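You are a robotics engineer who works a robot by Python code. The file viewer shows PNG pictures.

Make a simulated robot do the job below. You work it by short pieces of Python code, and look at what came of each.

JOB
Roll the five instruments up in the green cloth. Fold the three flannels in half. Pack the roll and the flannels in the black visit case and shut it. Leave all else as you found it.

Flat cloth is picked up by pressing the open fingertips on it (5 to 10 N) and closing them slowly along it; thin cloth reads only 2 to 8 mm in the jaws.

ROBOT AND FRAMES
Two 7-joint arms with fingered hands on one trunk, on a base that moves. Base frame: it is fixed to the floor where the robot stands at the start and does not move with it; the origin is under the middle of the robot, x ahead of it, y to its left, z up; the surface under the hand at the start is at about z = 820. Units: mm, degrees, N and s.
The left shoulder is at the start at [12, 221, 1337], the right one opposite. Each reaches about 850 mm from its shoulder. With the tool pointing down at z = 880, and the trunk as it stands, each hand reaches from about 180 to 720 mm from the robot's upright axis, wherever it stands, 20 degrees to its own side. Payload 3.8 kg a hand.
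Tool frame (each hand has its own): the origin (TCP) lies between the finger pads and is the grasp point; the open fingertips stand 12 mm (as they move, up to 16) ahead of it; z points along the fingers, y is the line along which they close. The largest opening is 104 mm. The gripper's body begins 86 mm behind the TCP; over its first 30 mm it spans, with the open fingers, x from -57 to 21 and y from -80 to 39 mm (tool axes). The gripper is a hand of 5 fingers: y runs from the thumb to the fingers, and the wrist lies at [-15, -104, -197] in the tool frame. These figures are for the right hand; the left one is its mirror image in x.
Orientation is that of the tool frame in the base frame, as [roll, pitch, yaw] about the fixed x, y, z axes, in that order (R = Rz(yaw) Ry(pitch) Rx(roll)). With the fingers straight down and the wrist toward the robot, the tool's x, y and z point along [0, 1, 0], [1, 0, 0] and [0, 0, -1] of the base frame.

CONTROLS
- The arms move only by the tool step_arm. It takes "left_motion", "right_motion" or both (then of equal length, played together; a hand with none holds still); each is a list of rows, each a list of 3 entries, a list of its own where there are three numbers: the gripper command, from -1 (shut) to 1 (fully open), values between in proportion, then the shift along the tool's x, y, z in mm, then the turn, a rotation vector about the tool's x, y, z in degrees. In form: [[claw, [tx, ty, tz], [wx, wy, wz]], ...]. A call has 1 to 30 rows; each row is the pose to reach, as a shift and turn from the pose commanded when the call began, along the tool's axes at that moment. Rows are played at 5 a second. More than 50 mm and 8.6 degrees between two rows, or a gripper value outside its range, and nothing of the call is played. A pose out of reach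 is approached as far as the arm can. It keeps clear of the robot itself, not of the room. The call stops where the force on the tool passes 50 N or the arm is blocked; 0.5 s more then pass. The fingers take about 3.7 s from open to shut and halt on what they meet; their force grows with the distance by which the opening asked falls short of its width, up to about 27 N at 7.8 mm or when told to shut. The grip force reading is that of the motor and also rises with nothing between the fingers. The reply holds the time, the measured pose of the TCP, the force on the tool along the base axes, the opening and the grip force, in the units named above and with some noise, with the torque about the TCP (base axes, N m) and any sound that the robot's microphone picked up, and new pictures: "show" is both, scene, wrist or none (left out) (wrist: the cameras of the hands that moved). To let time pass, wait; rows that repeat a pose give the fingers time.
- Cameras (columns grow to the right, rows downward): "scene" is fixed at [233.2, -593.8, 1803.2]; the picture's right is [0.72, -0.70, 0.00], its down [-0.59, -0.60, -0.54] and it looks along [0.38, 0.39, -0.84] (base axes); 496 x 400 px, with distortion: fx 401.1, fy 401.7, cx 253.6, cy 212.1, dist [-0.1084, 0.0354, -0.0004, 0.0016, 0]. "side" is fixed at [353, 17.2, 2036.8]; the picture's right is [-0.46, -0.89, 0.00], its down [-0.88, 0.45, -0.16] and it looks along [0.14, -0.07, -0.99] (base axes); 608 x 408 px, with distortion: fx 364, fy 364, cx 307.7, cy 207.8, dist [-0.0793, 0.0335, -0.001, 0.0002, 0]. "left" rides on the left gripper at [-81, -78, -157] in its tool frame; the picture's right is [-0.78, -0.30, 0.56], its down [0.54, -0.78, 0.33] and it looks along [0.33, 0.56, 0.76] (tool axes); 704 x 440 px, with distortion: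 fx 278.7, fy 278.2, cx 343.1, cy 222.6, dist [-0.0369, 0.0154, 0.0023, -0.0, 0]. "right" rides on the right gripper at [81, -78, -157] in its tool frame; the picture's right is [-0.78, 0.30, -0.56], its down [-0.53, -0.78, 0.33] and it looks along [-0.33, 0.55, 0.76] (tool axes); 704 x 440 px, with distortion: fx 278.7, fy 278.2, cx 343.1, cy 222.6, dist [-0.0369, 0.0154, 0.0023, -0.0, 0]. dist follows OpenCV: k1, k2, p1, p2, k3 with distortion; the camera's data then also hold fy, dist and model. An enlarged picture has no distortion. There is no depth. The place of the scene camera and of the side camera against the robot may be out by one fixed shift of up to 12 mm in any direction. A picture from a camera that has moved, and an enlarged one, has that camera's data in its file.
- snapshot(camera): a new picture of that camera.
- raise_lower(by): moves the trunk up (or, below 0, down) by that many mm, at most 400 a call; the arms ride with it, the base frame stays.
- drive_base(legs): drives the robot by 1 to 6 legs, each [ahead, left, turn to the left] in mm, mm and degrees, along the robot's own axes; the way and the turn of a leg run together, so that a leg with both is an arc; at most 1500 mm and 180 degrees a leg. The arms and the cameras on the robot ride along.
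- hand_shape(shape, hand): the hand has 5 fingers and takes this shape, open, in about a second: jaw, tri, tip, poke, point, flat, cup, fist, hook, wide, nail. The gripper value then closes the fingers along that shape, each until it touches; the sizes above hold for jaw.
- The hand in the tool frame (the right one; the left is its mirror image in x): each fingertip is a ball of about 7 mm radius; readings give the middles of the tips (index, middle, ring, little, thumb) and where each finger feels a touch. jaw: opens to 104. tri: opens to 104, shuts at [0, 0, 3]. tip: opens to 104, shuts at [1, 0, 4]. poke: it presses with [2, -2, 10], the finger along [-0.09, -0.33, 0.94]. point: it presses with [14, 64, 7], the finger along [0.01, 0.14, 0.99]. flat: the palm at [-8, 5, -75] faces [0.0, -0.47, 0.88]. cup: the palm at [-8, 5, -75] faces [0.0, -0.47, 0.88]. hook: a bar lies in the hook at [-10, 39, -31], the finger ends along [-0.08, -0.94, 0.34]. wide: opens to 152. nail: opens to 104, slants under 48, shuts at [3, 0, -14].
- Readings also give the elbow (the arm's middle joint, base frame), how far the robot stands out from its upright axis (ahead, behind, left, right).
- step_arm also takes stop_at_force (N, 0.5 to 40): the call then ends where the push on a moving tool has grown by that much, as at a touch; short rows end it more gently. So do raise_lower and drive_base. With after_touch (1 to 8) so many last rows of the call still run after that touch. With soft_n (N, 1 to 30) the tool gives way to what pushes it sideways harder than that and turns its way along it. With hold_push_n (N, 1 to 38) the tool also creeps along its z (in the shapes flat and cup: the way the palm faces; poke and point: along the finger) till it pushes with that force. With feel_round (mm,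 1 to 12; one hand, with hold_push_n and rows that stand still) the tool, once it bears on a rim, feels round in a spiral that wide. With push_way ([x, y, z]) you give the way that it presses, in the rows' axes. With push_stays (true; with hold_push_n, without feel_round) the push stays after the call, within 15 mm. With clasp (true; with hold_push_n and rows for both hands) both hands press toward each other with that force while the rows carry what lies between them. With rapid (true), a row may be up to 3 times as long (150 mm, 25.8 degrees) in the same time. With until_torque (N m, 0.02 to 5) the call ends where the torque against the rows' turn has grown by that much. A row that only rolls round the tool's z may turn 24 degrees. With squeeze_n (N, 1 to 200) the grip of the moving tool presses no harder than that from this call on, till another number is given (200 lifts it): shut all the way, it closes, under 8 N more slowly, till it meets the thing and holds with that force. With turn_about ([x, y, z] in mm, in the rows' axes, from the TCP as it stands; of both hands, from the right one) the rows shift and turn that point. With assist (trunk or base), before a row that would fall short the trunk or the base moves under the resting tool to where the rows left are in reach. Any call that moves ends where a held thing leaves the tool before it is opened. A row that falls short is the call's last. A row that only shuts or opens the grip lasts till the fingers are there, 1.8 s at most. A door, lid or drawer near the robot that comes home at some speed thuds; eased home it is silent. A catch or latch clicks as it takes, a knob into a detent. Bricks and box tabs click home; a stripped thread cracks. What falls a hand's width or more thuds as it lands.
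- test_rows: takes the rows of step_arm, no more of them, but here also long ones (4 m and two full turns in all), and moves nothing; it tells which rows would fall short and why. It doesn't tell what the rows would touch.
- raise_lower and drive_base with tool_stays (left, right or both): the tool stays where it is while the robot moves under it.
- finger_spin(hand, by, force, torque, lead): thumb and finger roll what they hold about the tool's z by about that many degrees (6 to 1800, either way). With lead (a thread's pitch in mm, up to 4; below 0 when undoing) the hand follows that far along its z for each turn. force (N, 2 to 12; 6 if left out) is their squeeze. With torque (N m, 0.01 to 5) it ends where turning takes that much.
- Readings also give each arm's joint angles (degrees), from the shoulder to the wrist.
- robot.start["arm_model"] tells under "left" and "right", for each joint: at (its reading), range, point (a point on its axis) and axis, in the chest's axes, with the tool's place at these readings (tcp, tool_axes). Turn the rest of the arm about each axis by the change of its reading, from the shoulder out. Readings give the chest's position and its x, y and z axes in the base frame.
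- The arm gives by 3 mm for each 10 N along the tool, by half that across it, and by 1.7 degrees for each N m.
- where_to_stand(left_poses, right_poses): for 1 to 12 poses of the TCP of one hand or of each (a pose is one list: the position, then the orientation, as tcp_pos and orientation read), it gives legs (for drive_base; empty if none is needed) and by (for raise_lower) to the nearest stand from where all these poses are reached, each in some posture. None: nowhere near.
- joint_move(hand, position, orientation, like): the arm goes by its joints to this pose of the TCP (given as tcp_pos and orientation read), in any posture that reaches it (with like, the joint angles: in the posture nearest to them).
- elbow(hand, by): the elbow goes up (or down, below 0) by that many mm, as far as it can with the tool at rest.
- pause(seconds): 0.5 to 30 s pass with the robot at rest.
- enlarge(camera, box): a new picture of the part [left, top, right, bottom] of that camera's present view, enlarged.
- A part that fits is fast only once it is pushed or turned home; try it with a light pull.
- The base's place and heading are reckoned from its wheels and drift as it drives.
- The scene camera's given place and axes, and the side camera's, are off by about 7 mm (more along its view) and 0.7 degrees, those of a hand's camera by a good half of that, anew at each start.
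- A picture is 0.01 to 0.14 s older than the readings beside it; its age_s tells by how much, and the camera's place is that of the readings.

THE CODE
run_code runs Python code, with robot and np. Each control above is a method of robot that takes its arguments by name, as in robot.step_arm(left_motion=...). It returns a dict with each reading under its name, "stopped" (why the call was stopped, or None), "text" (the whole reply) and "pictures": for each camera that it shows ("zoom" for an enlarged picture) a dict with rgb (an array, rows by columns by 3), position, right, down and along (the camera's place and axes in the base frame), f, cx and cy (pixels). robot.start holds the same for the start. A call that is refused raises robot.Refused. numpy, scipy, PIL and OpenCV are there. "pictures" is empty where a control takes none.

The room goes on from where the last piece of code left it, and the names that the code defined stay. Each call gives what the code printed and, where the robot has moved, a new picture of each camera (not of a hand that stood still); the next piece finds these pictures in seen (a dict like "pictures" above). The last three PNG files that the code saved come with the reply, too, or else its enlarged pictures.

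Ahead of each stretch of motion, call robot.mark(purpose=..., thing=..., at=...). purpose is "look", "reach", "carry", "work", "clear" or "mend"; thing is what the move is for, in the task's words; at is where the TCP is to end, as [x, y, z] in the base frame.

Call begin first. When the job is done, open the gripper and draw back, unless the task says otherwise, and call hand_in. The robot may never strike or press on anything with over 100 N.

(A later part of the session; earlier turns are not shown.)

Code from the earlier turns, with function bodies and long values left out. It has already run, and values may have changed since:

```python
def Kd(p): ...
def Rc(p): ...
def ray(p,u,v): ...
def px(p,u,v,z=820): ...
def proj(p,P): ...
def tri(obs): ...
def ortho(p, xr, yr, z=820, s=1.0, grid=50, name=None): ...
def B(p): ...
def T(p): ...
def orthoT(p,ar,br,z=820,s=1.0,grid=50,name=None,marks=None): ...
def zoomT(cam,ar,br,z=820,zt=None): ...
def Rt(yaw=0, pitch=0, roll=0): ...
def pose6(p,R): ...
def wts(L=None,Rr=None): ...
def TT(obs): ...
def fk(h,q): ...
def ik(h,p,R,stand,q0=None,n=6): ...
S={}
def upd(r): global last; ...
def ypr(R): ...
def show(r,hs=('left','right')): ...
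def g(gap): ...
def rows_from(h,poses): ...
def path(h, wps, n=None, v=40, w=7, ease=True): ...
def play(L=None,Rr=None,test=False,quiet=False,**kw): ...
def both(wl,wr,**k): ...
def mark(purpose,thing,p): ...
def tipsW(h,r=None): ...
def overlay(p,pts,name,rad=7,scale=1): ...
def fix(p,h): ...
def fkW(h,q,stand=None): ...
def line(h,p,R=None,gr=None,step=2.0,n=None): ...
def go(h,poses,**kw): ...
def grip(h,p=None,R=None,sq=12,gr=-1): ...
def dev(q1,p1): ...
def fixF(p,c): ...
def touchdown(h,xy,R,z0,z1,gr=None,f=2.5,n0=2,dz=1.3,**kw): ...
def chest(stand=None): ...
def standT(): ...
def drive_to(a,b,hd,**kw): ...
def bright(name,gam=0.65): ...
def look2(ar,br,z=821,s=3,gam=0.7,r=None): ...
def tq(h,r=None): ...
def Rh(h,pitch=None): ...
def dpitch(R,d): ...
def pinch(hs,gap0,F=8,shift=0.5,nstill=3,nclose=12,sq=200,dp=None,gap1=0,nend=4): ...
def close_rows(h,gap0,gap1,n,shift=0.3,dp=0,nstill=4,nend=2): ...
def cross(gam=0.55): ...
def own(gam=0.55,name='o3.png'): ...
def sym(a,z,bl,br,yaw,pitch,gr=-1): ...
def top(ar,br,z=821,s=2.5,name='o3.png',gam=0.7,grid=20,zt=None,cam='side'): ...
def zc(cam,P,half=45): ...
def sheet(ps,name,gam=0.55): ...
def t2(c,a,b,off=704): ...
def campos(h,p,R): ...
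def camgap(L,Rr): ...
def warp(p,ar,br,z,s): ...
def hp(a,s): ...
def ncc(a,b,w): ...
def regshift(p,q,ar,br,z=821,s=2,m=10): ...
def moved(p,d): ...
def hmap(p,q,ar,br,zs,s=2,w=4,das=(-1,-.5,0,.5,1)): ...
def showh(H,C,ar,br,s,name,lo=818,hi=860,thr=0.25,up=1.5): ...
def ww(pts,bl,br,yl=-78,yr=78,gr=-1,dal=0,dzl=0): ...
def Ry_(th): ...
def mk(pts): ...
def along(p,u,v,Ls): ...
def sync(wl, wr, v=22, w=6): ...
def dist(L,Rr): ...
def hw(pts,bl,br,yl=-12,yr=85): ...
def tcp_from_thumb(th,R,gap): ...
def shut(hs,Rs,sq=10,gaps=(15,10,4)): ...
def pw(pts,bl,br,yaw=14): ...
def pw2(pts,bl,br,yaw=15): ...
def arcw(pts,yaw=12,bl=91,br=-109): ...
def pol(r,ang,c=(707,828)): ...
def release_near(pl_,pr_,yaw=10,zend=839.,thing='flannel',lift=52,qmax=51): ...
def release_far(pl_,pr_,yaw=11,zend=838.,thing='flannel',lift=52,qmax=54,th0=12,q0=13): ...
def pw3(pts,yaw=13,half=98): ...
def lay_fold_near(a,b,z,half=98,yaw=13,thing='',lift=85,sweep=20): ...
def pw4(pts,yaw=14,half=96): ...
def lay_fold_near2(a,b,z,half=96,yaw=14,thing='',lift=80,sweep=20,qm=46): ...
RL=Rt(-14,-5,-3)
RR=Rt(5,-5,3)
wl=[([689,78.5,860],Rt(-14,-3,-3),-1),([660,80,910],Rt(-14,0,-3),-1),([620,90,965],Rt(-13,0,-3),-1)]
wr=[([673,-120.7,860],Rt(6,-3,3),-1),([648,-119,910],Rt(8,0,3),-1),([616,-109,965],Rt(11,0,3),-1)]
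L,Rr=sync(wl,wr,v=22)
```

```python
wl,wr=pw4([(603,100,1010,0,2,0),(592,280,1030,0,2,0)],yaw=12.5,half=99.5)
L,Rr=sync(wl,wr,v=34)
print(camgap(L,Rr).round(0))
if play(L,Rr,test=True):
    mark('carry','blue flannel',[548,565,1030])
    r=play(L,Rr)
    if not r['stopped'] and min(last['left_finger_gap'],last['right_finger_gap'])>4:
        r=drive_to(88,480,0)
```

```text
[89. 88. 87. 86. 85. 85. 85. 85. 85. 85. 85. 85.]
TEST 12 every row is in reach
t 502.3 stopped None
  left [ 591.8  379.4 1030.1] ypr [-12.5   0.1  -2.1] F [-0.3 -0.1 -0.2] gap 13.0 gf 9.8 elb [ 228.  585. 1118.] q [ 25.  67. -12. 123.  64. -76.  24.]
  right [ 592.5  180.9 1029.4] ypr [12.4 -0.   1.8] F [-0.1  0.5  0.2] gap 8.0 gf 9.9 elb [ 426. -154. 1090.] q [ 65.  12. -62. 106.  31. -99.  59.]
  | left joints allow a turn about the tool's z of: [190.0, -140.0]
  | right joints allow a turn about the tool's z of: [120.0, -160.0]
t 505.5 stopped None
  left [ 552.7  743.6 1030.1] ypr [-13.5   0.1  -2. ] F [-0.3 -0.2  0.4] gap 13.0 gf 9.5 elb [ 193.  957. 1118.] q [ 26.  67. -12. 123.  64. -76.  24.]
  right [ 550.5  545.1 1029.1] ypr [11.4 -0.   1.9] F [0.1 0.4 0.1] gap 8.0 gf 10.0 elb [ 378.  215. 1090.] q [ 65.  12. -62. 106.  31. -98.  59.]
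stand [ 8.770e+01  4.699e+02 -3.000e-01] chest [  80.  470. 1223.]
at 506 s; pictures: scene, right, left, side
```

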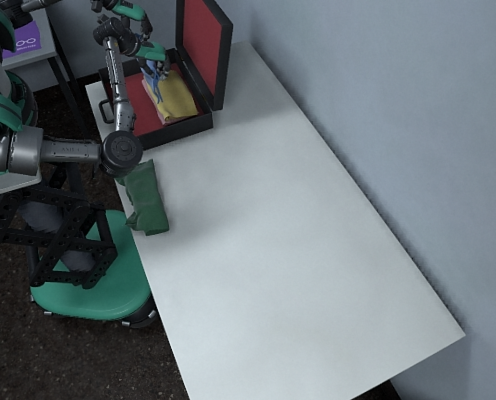

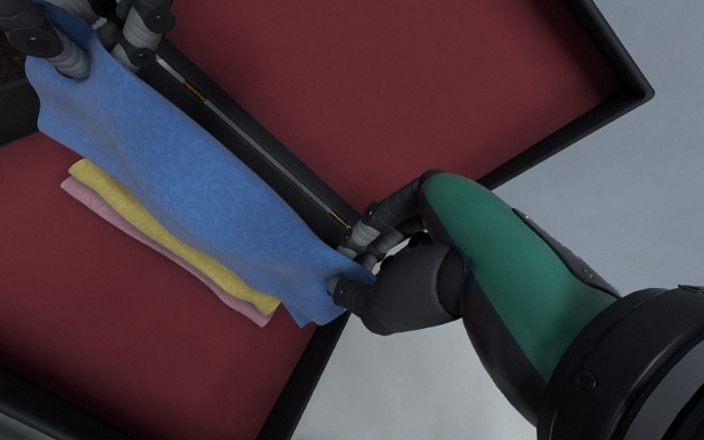

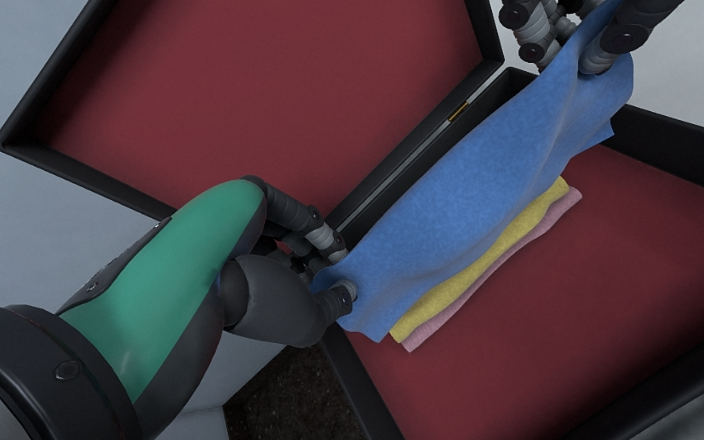

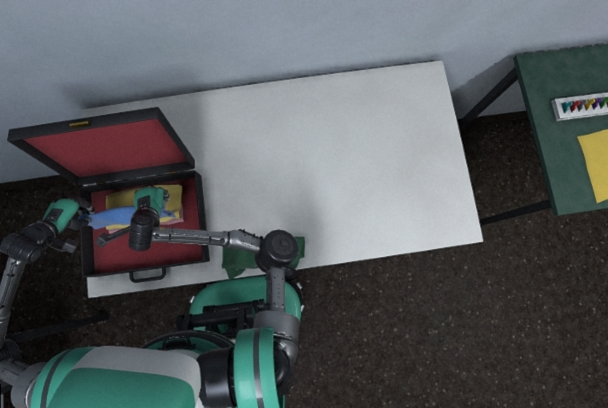

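```python
pr_=fix(robot.snapshot(camera='right')['pictures']['right'],'right'); pl_=fix(robot.snapshot(camera='left')['pictures']['left'],'left')
from PIL import Image
im=np.vstack([pr_['rgb'],pl_['rgb']]); im=(255*(im/255.)**0.6).astype(np.uint8)
Image.fromarray(im).resize((1408,1760),Image.BICUBIC).save('o1.png')
```

```text
at 506 s; pictures: o1.png
```

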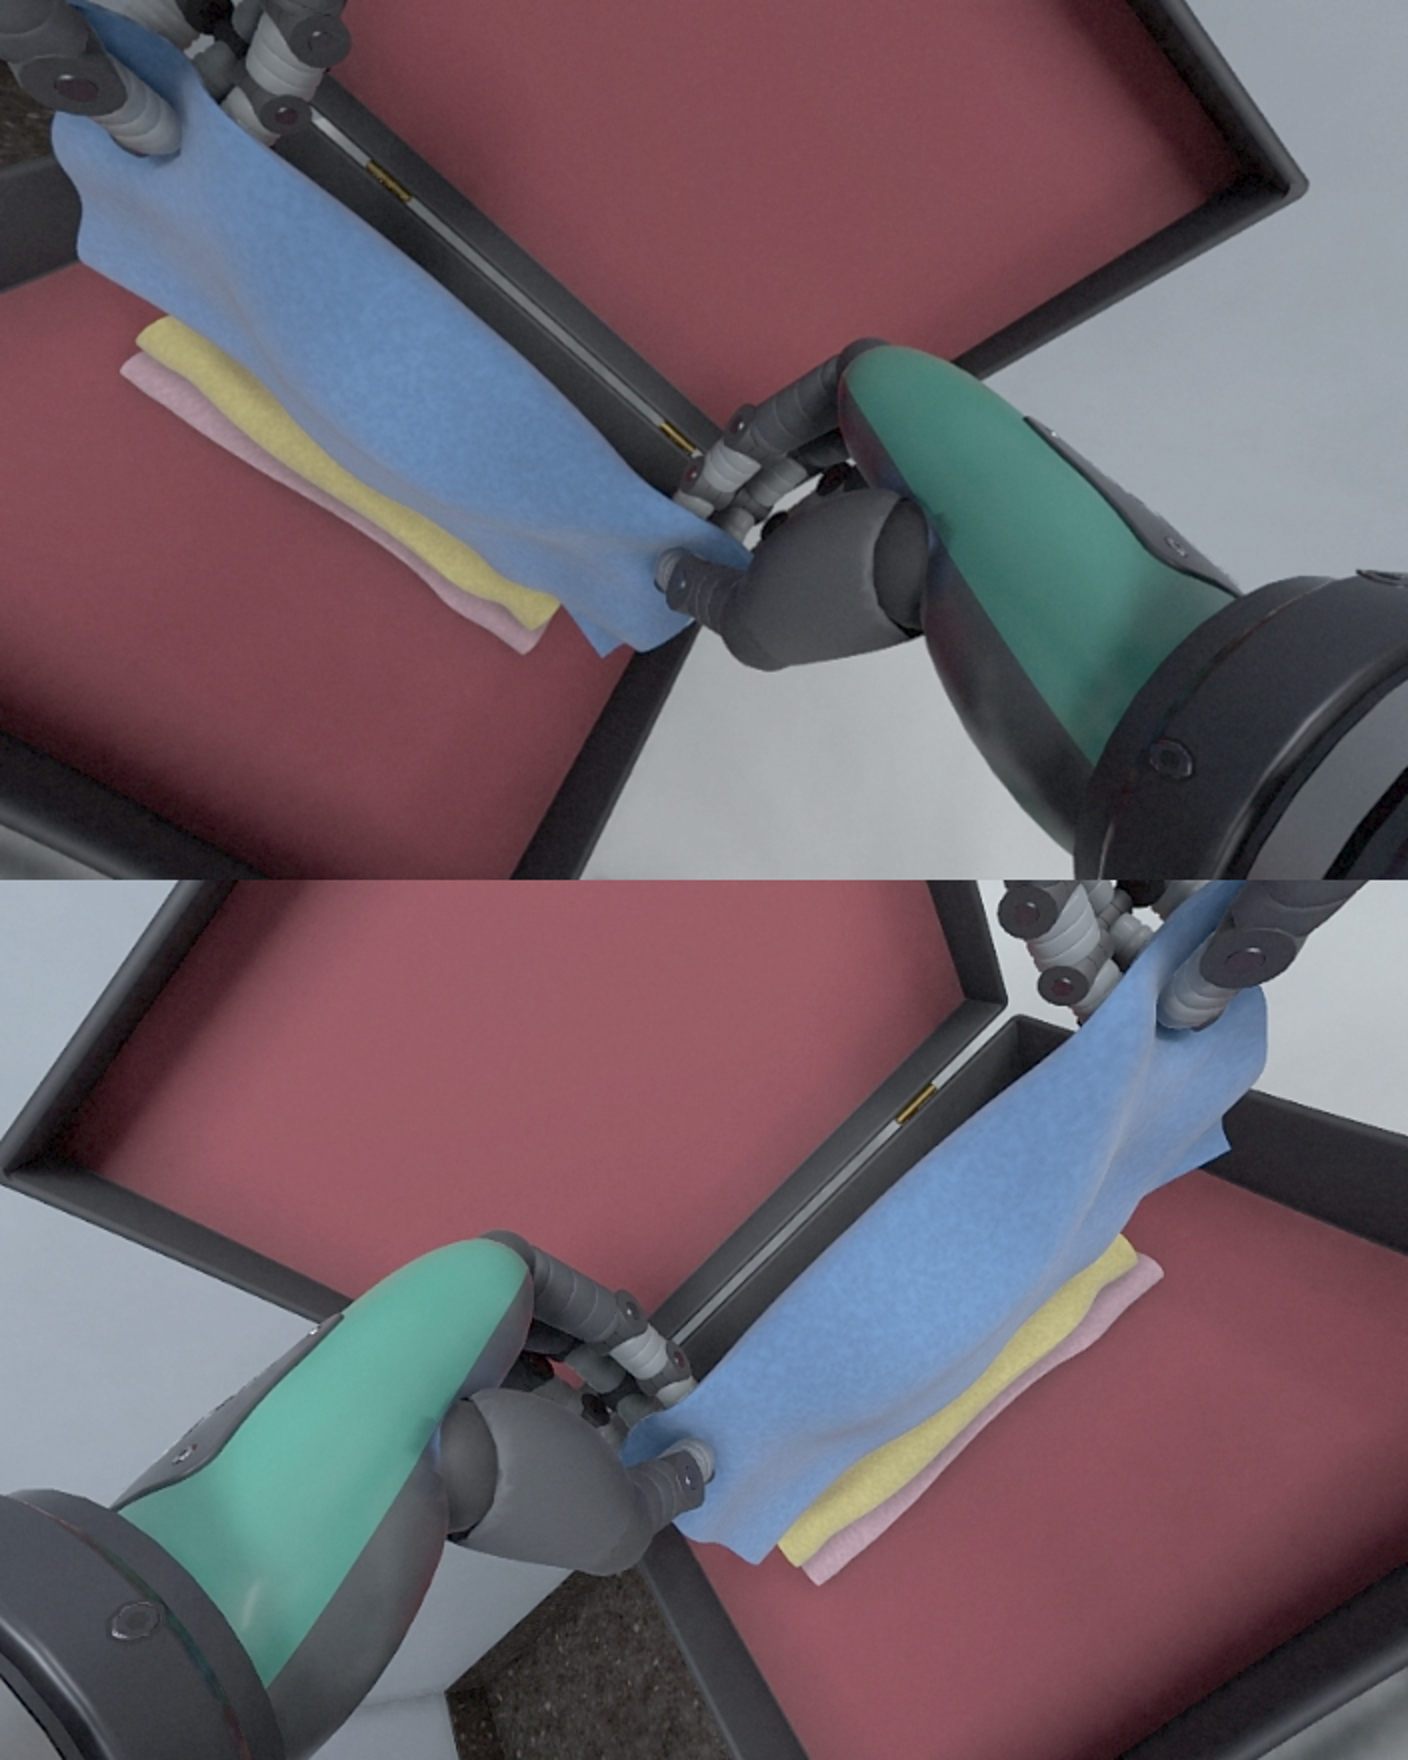

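```python
def t2(ur,vr,ul,vl): return TT([(pr_,ur/2-.25,vr/2-.25),(pl_,ul/2-.25,(vl-880)/2-.25)])
print('blue R',t2(603,657,1229,1150)); print('blue L',t2(80,260,760,1563))
print('pink R',t2(526,654,1163,1273)); print('pink L',t2(120,372,819,1585))
print('yel R',t2(540,630,1137,1255)); print('yel L',t2(137,343,797,1566))
print('hinge R',t2(662,424,899,1120),t2(695,453,934,1085))
print('hinge L', T(px(pr_,389/2,181/2,891)).round())
print('lid TR',T(px(pr_,1305/2,187/2,1178)).round(),'lid TL',T(px(pl_,2/2,(1172-880)/2,1178)).round())
print('back right corner rim',T(px(pl_,1018/2,(1017-880)/2,890)).round())
print('front floor',T(px(pr_,130/2,805/2,825)).round(),T(px(pr_,130/2,805/2,890)).round(),T(px(pl_,1260/2,(1670-880)/2,890)).round())
```

```text
blue R (array([537., 514., 921.]), [1.5, 1.9])
blue L (array([531., 783., 926.]), [4.1, 3.2])
pink R (array([543., 520., 804.]), [1.4, 1.6])
pink L (array([531., 803., 800.]), [3.2, 2.6])
yel R (array([556., 525., 818.]), [1.3, 1.5])
yel L (array([544., 802., 820.]), [3.3, 2.8])
hinge R (array([705., 552., 876.]), [1.6, 1.7]) (array([709., 518., 872.]), [1.4, 1.6])
hinge L [685. 780. 891.]
lid TR [ 45708. -21244.   1178.] lid TL [2251. 1790. 1178.]
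back right corner rim [689. 467. 890.]
front floor [392. 629. 825.] [404. 625. 890.] [405. 659. 890.]
at 506 s; pictures: none, as the robot has not moved
```

```python
wl,wr=pw4([(551,659,975,2,2,0),(558,659,947,5,2,0),(580,659,921,9,2,0),(601,659,898,12,2,0)],yaw=12.5,half=99.3)
L,Rr=sync(wl,wr,v=16)
print(camgap(L,Rr).round(0))
if play(L,Rr,test=True):
    mark('carry','blue flannel',[634,560,861])
    r=play(L,Rr)
    look2((480,720),(470,860),z=850,s=2.6)
```

```text
[85. 85. 86. 87. 88. 90. 91. 93. 95. 97. 98. 99.]
TEST 12 every row is in reach
t 509.1 stopped None
  left [600.9 759.4 898. ] ypr [-12.4  12.1  -2.1] F [-0.5  0.3 -0.1] gap 12.7 gf 10.4 elb [ 161.  936. 1065.] q [  8.  59. -14. 112.  45. -46.  20.]
  right [600.8 561.2 898. ] ypr [12.7 12.   1.9] F [0.1 0.3 0.5] gap 8.0 gf 9.5 elb [ 349.  202. 1047.] q [ 56.  15. -74.  96.  11. -72.  66.]
  | left joints allow a turn about the tool's z of: [180.0, -160.0]
  | right joints allow a turn about the tool's z of: [80.0, -150.0]
at 509 s; pictures: scene, right, left, side, o1.png, o2.png
```

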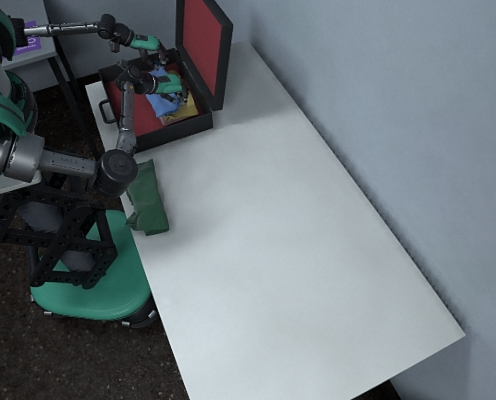

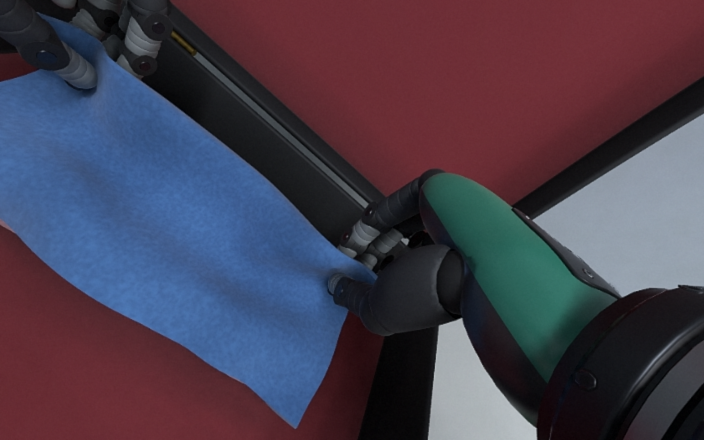

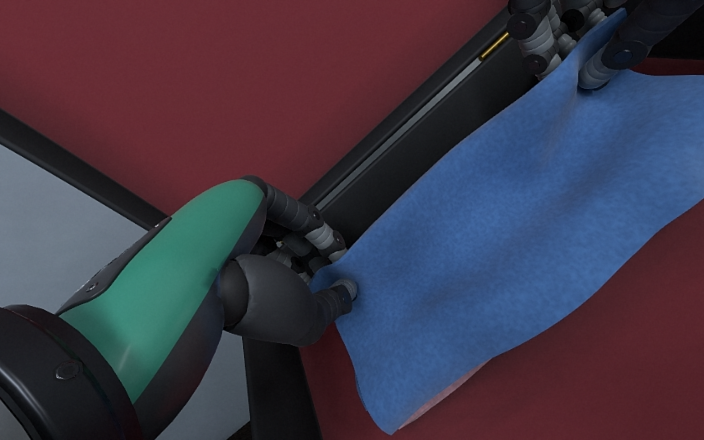

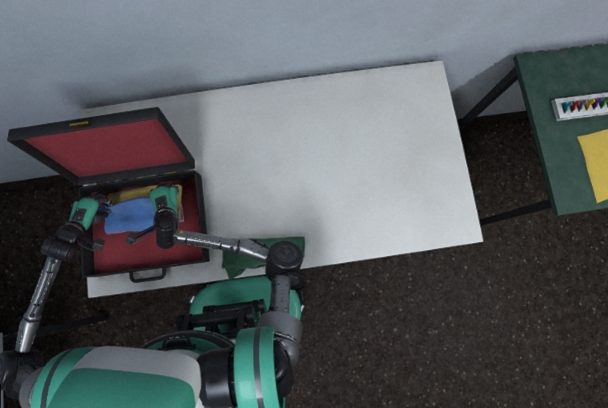

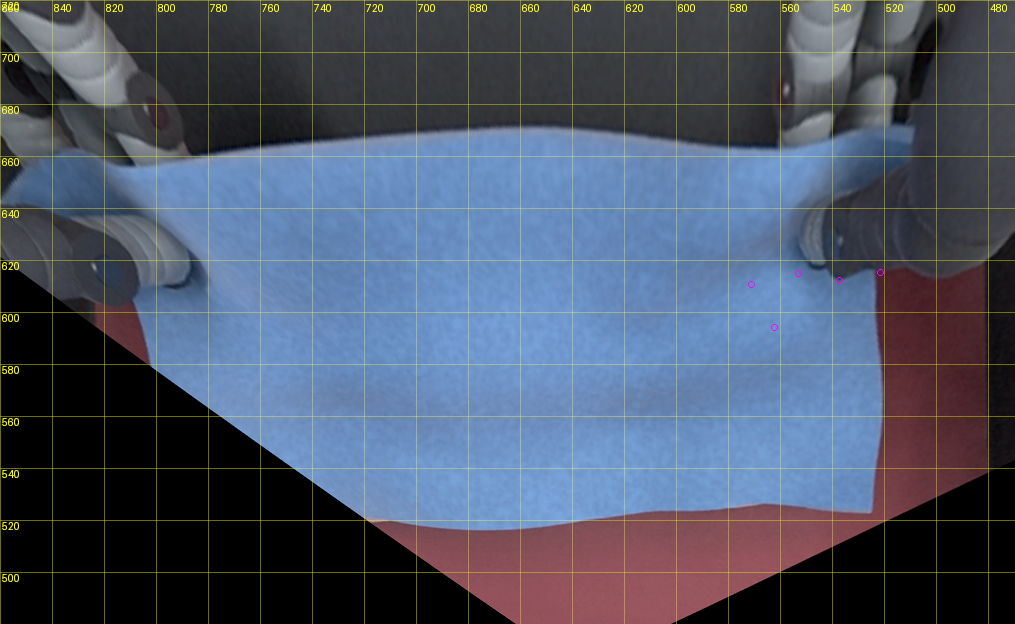

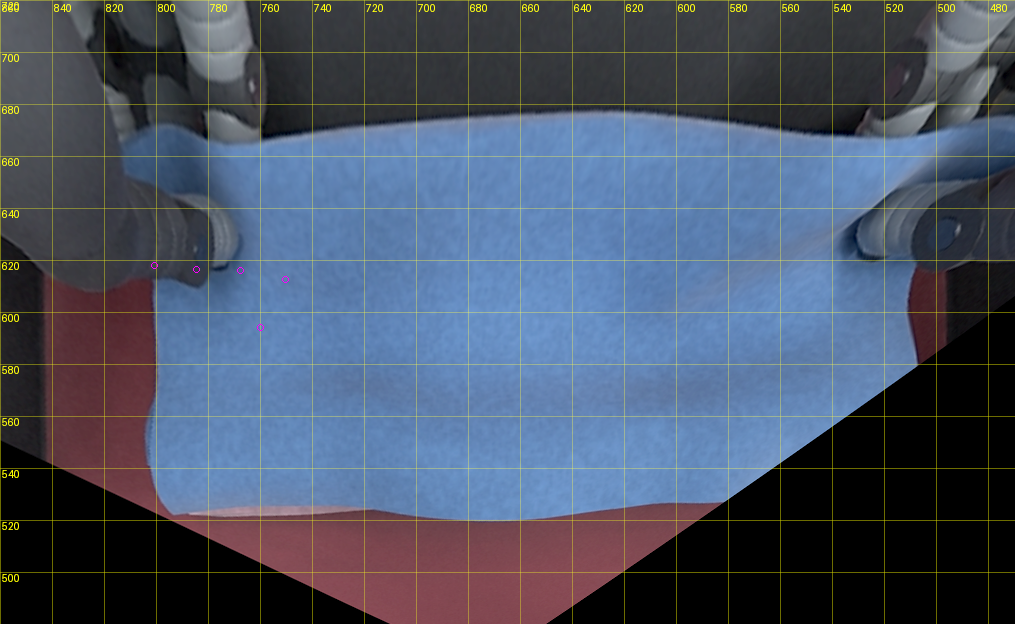

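```python
wl,wr=pw4([(617,660,878,12,2,0),(628,660,862,12,2,0)],yaw=11.5,half=99.3)
L,Rr=sync(wl,wr,v=12)
pl=L[-1][0]; pr=Rr[-1][0]
r=play(L,Rr)
L=[];Rr=[]
for k,q in enumerate(np.linspace(14,38,7)):
    s=max(0,q-12)*0.45; th=max(6,12-2*(k+1))
    L.append((pl+[s,0,0],Rt(-10,th,-2),g(q))); Rr.append((pr+[s,0,0],Rt(10,th,2),g(q)))
print(camgap(L,Rr).min())
if not r['stopped'] and max(T(r['left_force'])[2],T(r['right_force'])[2])<8:
    mark('clear','blue flannel',Rr[-1][0])
    r=play(L+[L[-1]],Rr+[Rr[-1]])
    own(0.7)
```

```text
t 511.4 stopped None
  left [627.6 759.2 862.6] ypr [-11.7  11.9  -2.1] F [-1.5 -0.5  1.2] gap 12.5 gf 10.1 elb [ 181.  916. 1041.] q [ 14.  52. -20. 103.  42. -44.  16.]
  right [628.1 561.  862.1] ypr [11.5 11.8  2. ] F [-0.8  0.2  1.1] gap 7.8 gf 9.9 elb [ 349.  216. 1044.] q [ 55.  12. -76.  86.  10. -65.  66.]
  | left joints allow a turn about the tool's z of: [170.0, -210.0]
  | right joints allow a turn about the tool's z of: [70.0, -120.0]
83.0
Traceback (most recent call last):
  File "code188", line 10, in <module>
    if not r['stopped'] and max(T(r['left_force'])[2],T(r['right_force'])[2])<8:
                                  ~^^^^^^^^^^^^^^
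KeyError: 'left_force'
at 511 s; pictures: scene, right, left, side
```

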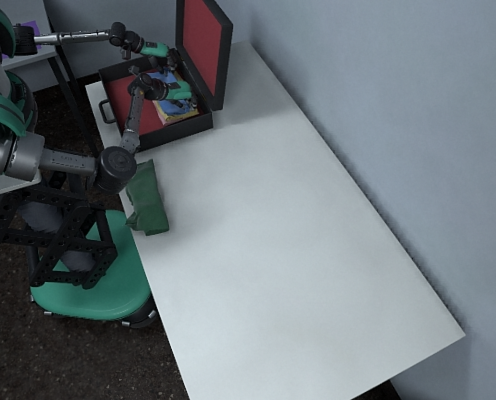

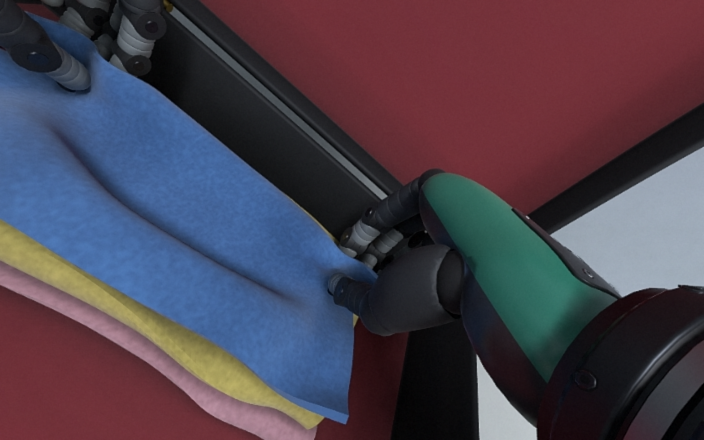

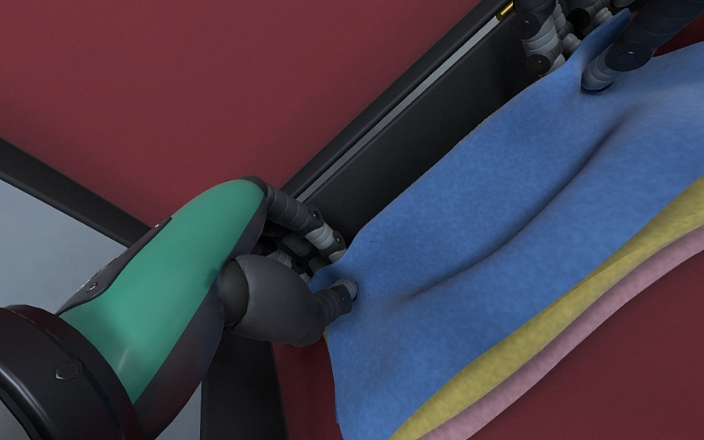

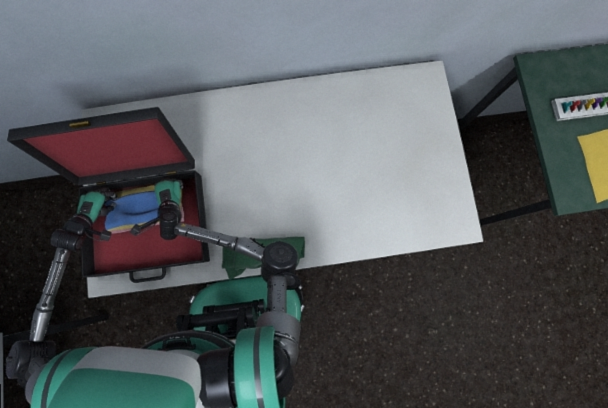

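```python
print([k for k in last.keys()])
look2((480,720),(470,860),z=855,s=2.6)
top((480,720),(470,860),z=855,s=2.6,name='o3.png',zt=855)
```

```text
['stopped', 'text', 't', 'left_tcp_pos', 'left_orientation', 'left_contact_force', 'left_torque', 'left_finger_gap', 'left_finger_force', 'left_shape', 'left_fingertips', 'left_joint angles', 'left_elbow', 'right_tcp_pos', 'right_orientation', 'right_contact_force', 'right_torque', 'right_finger_gap', 'right_finger_force', 'right_shape', 'right_fingertips', 'right_joint angles', 'right_elbow', "left joints allow a turn about the tool's z of", "right joints allow a turn about the tool's z of", 'trunk travel left (down, up)', 'robot x, y, heading', 'stands out', 'chest position', 'chest axes', 'pictures']
at 511 s; pictures: o1.png, o2.png, o3.png
```

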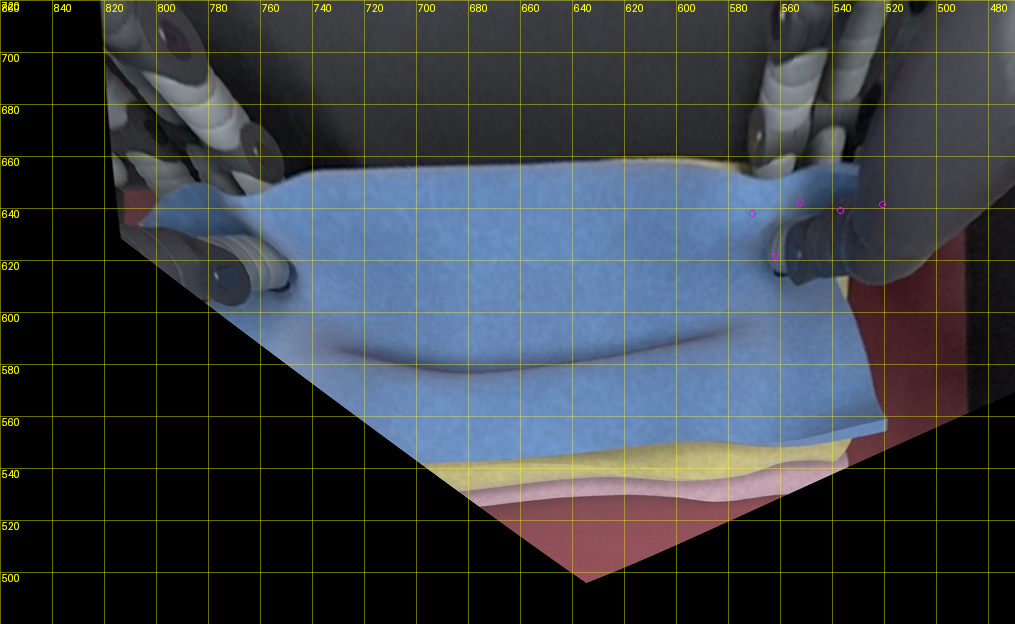

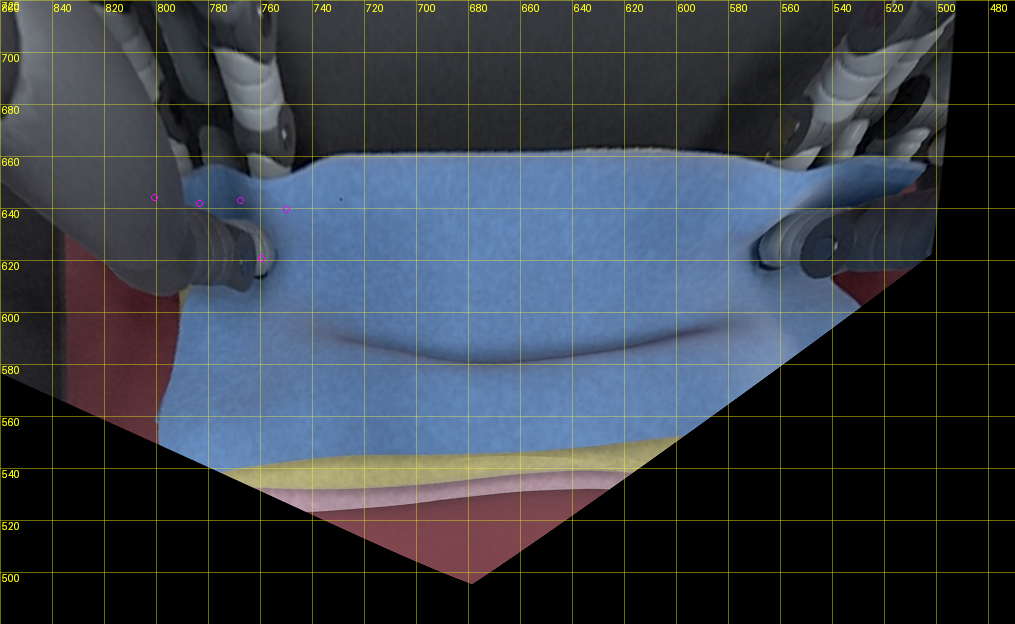

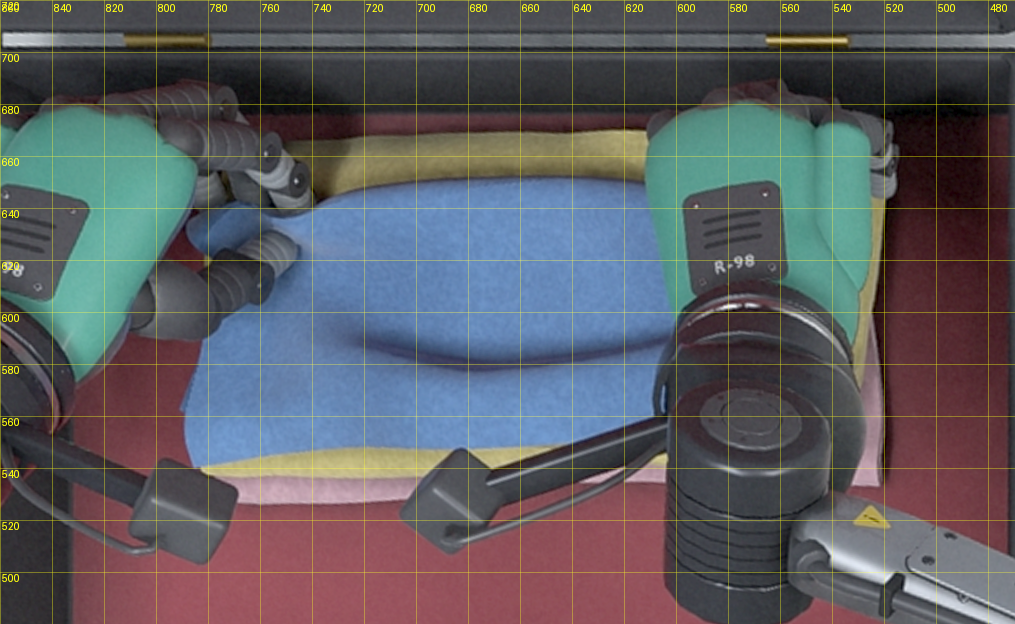

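```python
mark('clear','blue flannel',Rr[-1][0])
r=play(L+[L[-1]],Rr+[Rr[-1]])
own(0.7)
top((480,720),(470,860),z=855,s=2.6,name='o2.png',zt=855)
```

```text
t 513.5 stopped None
  left [638.9 759.5 862.3] ypr [-9.8  6.  -1.9] F [-2.4  0.8  1.5] gap 42.3 gf 0.1 elb [ 208.  903. 1037.] q [ 22.  49. -23.  98.  43. -53.  15.]
  right [639.5 560.2 862. ] ypr [9.8 6.5 1.7] F [-2.4  0.2  1.3] gap 43.0 gf 0.1 elb [ 357.  232. 1052.] q [ 57.   9. -73.  80.  16. -67.  62.]
  | left_touch: [-, [12.3, 55.8, -21.2], -, -, -]
  | right_touch: [-, [-12.5, 55.7, -21.1], -, -, -]
  | left joints allow a turn about the tool's z of: [130.0, -180.0]
  | right joints allow a turn about the tool's z of: [70.0, -100.0]
at 514 s; pictures: scene, right, left, side, o3.png, o2.png
```

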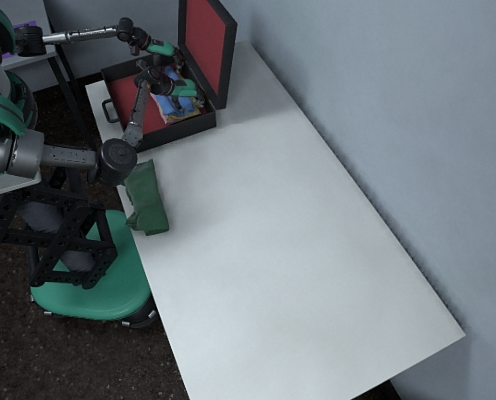

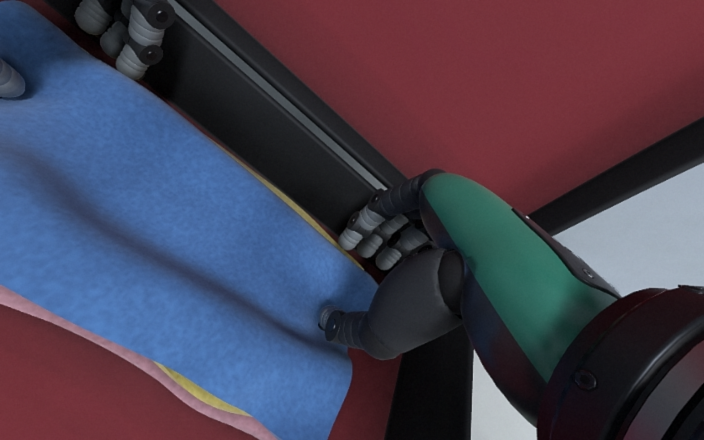

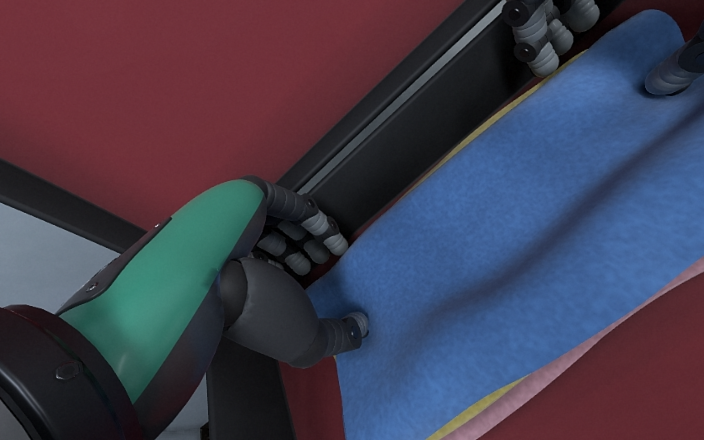

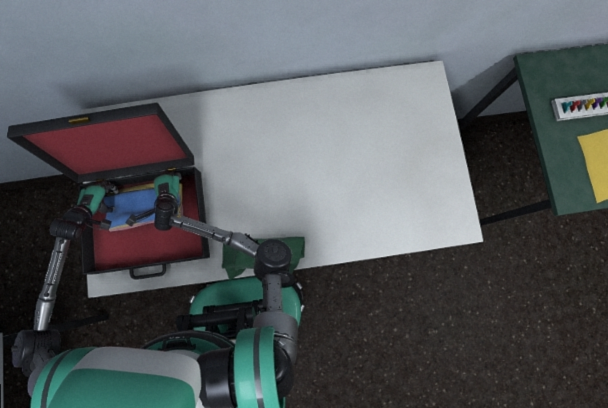

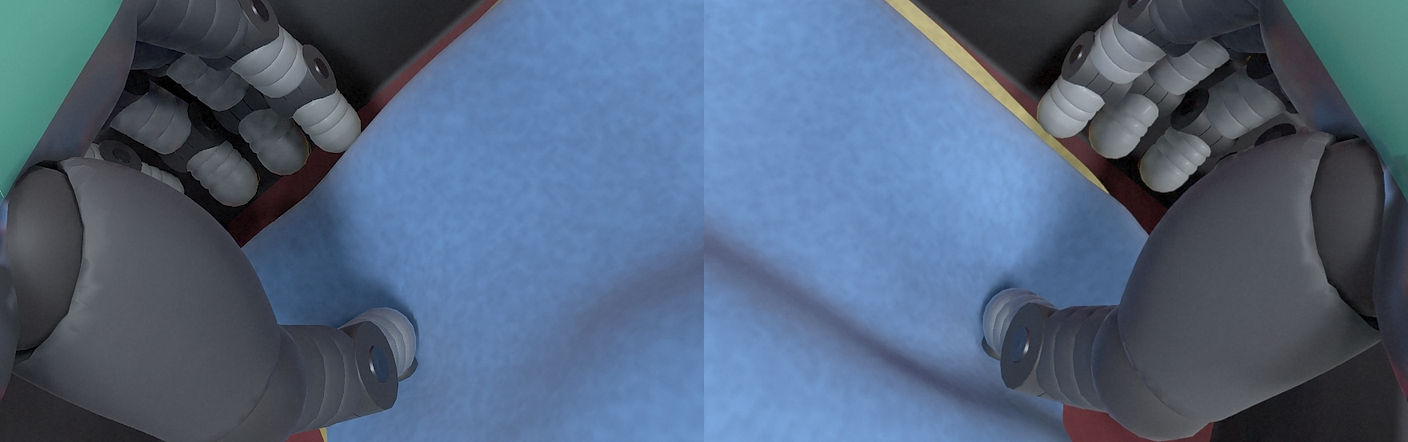

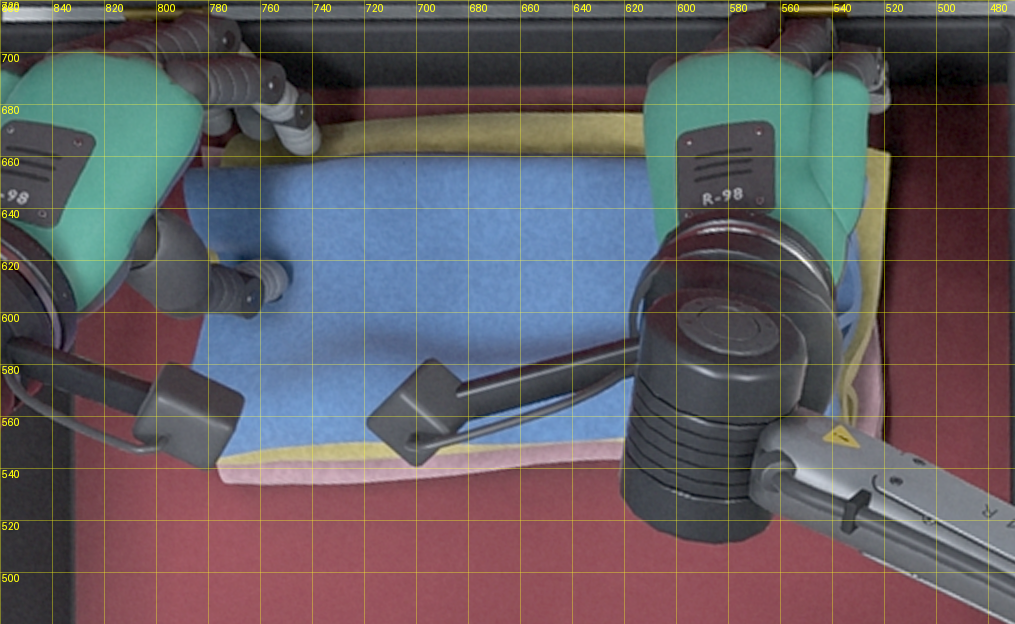

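```python
pl=S['left'][0]; pr=S['right'][0]
wl=[(pl+[-3,0,14],Rt(-10,8,-2),g(40)),(pl+[-22,0,60],Rt(-10,8,-2),g(40)),([585,830,975],Rt(-6,6,0),g(40)),([560,900,1010],Rt(0,5,0),g(40)),([555,915,1020],Rt(0,5,0),g(40))]
wr=[(pr+[-3,0,14],Rt(10,8,2),g(40)),(pr+[-22,0,60],Rt(10,8,2),g(44)),([560,480,965],Rt(6,5,1),g(62)),([440,320,940],Rt(-2,1,0),g(88)),([404,280,893],Rt(-5,0,0),g(100))]
L,Rr=sync(wl,wr,v=32)
play(L,Rr,test=True)
for h,p,R in [('right',[404,280,833],Rt(-5)),('right',[475,660,838],Rt(0)),('right',[470,660,945],Rt(0)),('right',[420,400,945],Rt(0))]:
    print(h,p,ik(h,np.array(p,float),R,None))
```

```text
TEST 17 right hand would fall short: row 14, 15, 16, 17 (row 14: joint 4 at its end (1 is at the shoulder); short by 26.0 mm and 1.0 degrees; the last pose is in reach with the trunk moved by 50.0 mm; with assist the robot looks for a place from which the rows are in reach)
right [404, 280, 833] (np.float64(0.0), array([ 17.,  69., -58., 141.,   5., -73.,  81.]), array([ 158.,  -15., 1101.]))
right [475, 660, 838] (np.float64(0.0), array([ 29., -14., -65.,  83., -17., -90.,  64.]), array([246., 346., 976.]))
right [470, 660, 945] (np.float64(0.0), array([  41.,  -15.,  -66.,   92.,   -6., -106.,   65.]), array([ 294.,  352., 1011.]))
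right [420, 400, 945] (np.float64(9.0), array([   3.,    7.,  -36.,  141.,  -17., -106.,   28.]), array([135., 230., 929.]))
at 514 s; pictures: scene, side
```

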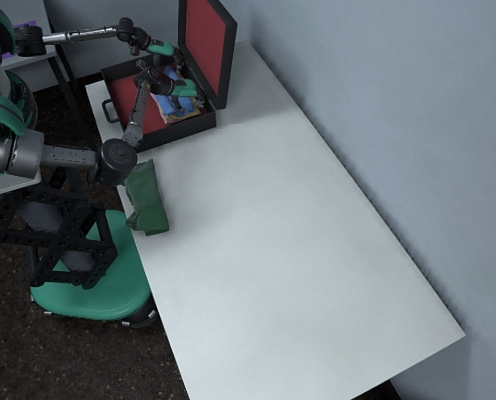

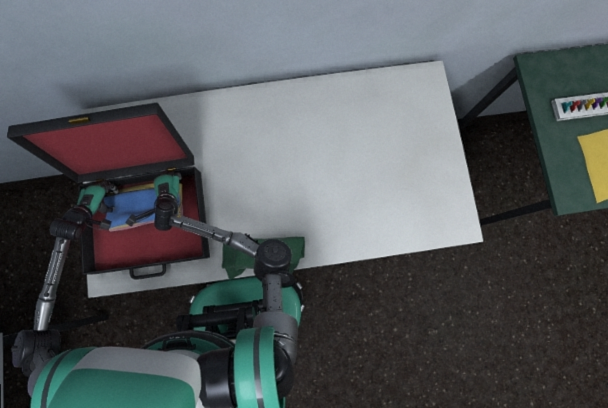

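```python
z1=robot.enlarge(camera='side',box=[45,95,115,145])['pictures']['zoom']
z2=robot.enlarge(camera='scene',box=[150,0,260,90])['pictures']['zoom']
z3=robot.enlarge(camera='side',box=[110,245,190,295])['pictures']['zoom']
for i,z in enumerate((z1,z2,z3)):
    im=(255*(z['rgb']/255.)**0.55).astype(np.uint8); Image.fromarray(im).save(f'o{i+1}.png')
ps=fixF(robot.snapshot(camera='scene')['pictures']['scene'],'scene')
for z in (750,820): print(z,T(px(ps,55,52,z)).round(),T(px(ps,0,66,z)).round(),T(px(ps,45,14,z)).round())
print(last['stands out'],last['trunk travel left (down, up)'])
```

```text
750 [ 250. 1277.  750.] [   7. 1296.  750.] [ 250. 1629.  750.]
820 [ 260. 1160.  820.] [  33. 1178.  820.] [ 261. 1489.  820.]
[620.0, 380.0, 510.0, 350.0] [-294.0, 162.0]
at 514 s; pictures: o1.png, o2.png, o3.png
```

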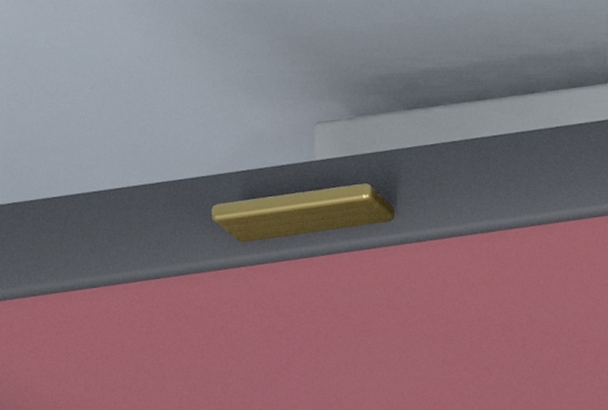

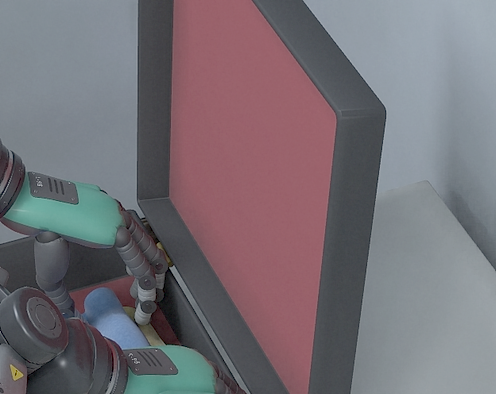

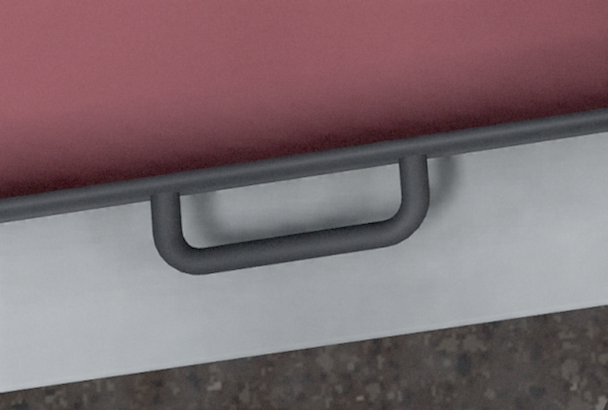

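```python
st=(13,470,0,1224)
try:
    chest(st)
except Exception as e: print(e)
for h,p,R in [('right',[404,280,833],Rt(-5)),('right',[404,280,930],Rt(-5)),('right',[485,660,838],Rt(0)),('right',[490,660,950],Rt(0)),('right',[450,450,950],Rt(0)),
  ('left',[775,655,1195],Rt(0,30)),('left',[775,655,1195],Rt(0,15)),('left',[775,655,1240],Rt(0,25)),('left',[600,655,1190],Rt(0,45)),('left',[450,655,1060],Rt(0,55)),('left',[395,655,908],Rt(0,65))]:
    print(h,p,ik(h,np.array(p,float),R,st))
```

```text
right [404, 280, 833] (np.float64(0.0), array([ 17.,  58., -46., 130.,  13., -73.,  67.]), array([ 100.,   13., 1056.]))
right [404, 280, 930] (np.float64(0.0), array([ 44.,  69., -58., 140.,  31., -80.,  73.]), array([ 139.,  -14., 1129.]))
right [485, 660, 838] (np.float64(0.0), array([ 44., -16., -63.,  66.,  -5., -82.,  65.]), array([ 227.,  354., 1016.]))
right [490, 660, 950] (np.float64(0.0), array([ 58., -14., -65.,  75.,   9., -95.,  66.]), array([ 274.,  346., 1065.]))
right [450, 450, 950] (np.float64(0.0), array([ 59.,  31., -69., 120.,  27., -97.,  73.]), array([ 266.,  124., 1073.]))
left [775, 655, 1195] (np.float64(0.0), array([ 78.,  22., -40.,  67.,  24., -60.,  27.]), array([ 317.,  784., 1161.]))
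left [775, 655, 1195] (np.float64(0.0), array([ 90.,  14., -39.,  46.,  32., -69.,  17.]), array([ 334.,  742., 1218.]))
left [775, 655, 1240] (np.float64(0.0), array([ 87.,  18., -38.,  57.,  29., -66.,  21.]), array([ 329.,  762., 1206.]))
left [600, 655, 1190] (np.float64(0.0), array([ 48.,  45., -31., 124.,  10., -68.,  49.]), array([ 212.,  888., 1081.]))
left [450, 655, 1060] (np.float64(31.0), array([ 107.,   61., -144.,  141.,  140.,   91.,  -59.]), array([ 203.,  938., 1232.]))
left [395, 655, 908] (np.float64(0.0), array([-37.,  22., -14., 123.,  51.,  34., -44.]), array([-116.,  793.,  998.]))
at 514 s; pictures: none, as the robot has not moved
```

```python
pl=S['left'][0]; pr=S['right'][0]
wl=[(pl+[-5,0,13],Rt(-10,8,-2),g(40)),(pl+[-24,0,60],Rt(-10,8,-2),g(40)),([600,820,975],Rt(-6,9,0),g(40)),([600,880,1020],Rt(-2,12,0),g(40)),([605,895,1040],Rt(0,14,0),g(40))]
wr=[(pr+[-5,0,13],Rt(10,8,2),g(40)),(pr+[-24,0,60],Rt(10,8,2),g(44)),([570,490,960],Rt(6,5,1),g(62)),([500,340,935],Rt(-2,1,0),g(88)),([480,282,905],Rt(-5,0,0),g(100))]
L,Rr=sync(wl,wr,v=28)
if play(L,Rr,test=True):
    mark('clear','blue flannel',Rr[5][0])
    r=play(L[:6],Rr[:6],quiet=True) if False else None
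    mark('reach','roll',[405,282,905])
    r=play(L,Rr)
    if not r['stopped']:
        r=drive_to(13,470,0)
        top((300,760),(80,900),z=845,s=1.5,name='o3.png',zt=845)
```

```text
TEST 17 every row is in reach
t 517.4 stopped None
  left [ 606.2  895.1 1039.3] ypr [-0.1 14.  -0. ] F [-1.1  0.1 -0.4] gap 40.2 gf 0.1 elb [ 142.  970. 1130.] q [ -1.  71.  14. 111.  60. -56.  18.]
  right [481.5 281.4 905. ] ypr [-4.9 -0.2  0.1] F [0.2 0.5 0. ] gap 94.9 gf 0.0 elb [ 209.   -8. 1116.] q [ 40.  66. -59. 137.  27. -78.  73.]
  | left joints allow a turn about the tool's z of: [180.0, -150.0]
  | right joints allow a turn about the tool's z of: [90.0, -240.0]
t 519.1 stopped None
  left [ 530.2  898.8 1038.1] ypr [ 0.3 13.9  0.1] F [-1.2  0.1 -0.3] gap 40.2 gf 0.1 elb [  64.  971. 1130.] q [ -1.  71.  14. 111.  60. -56.  18.]
  right [409.7 284.6 903.8] ypr [-4.5 -0.3  0.1] F [0.3 0.5 0. ] gap 94.9 gf 0.0 elb [ 139.   -7. 1116.] q [ 40.  66. -59. 137.  27. -78.  73.]
stand [1.200e+01 4.675e+02 3.000e-01] chest [   6.  471. 1224.]
at 519 s; pictures: scene, right, left, side, o3.png
```

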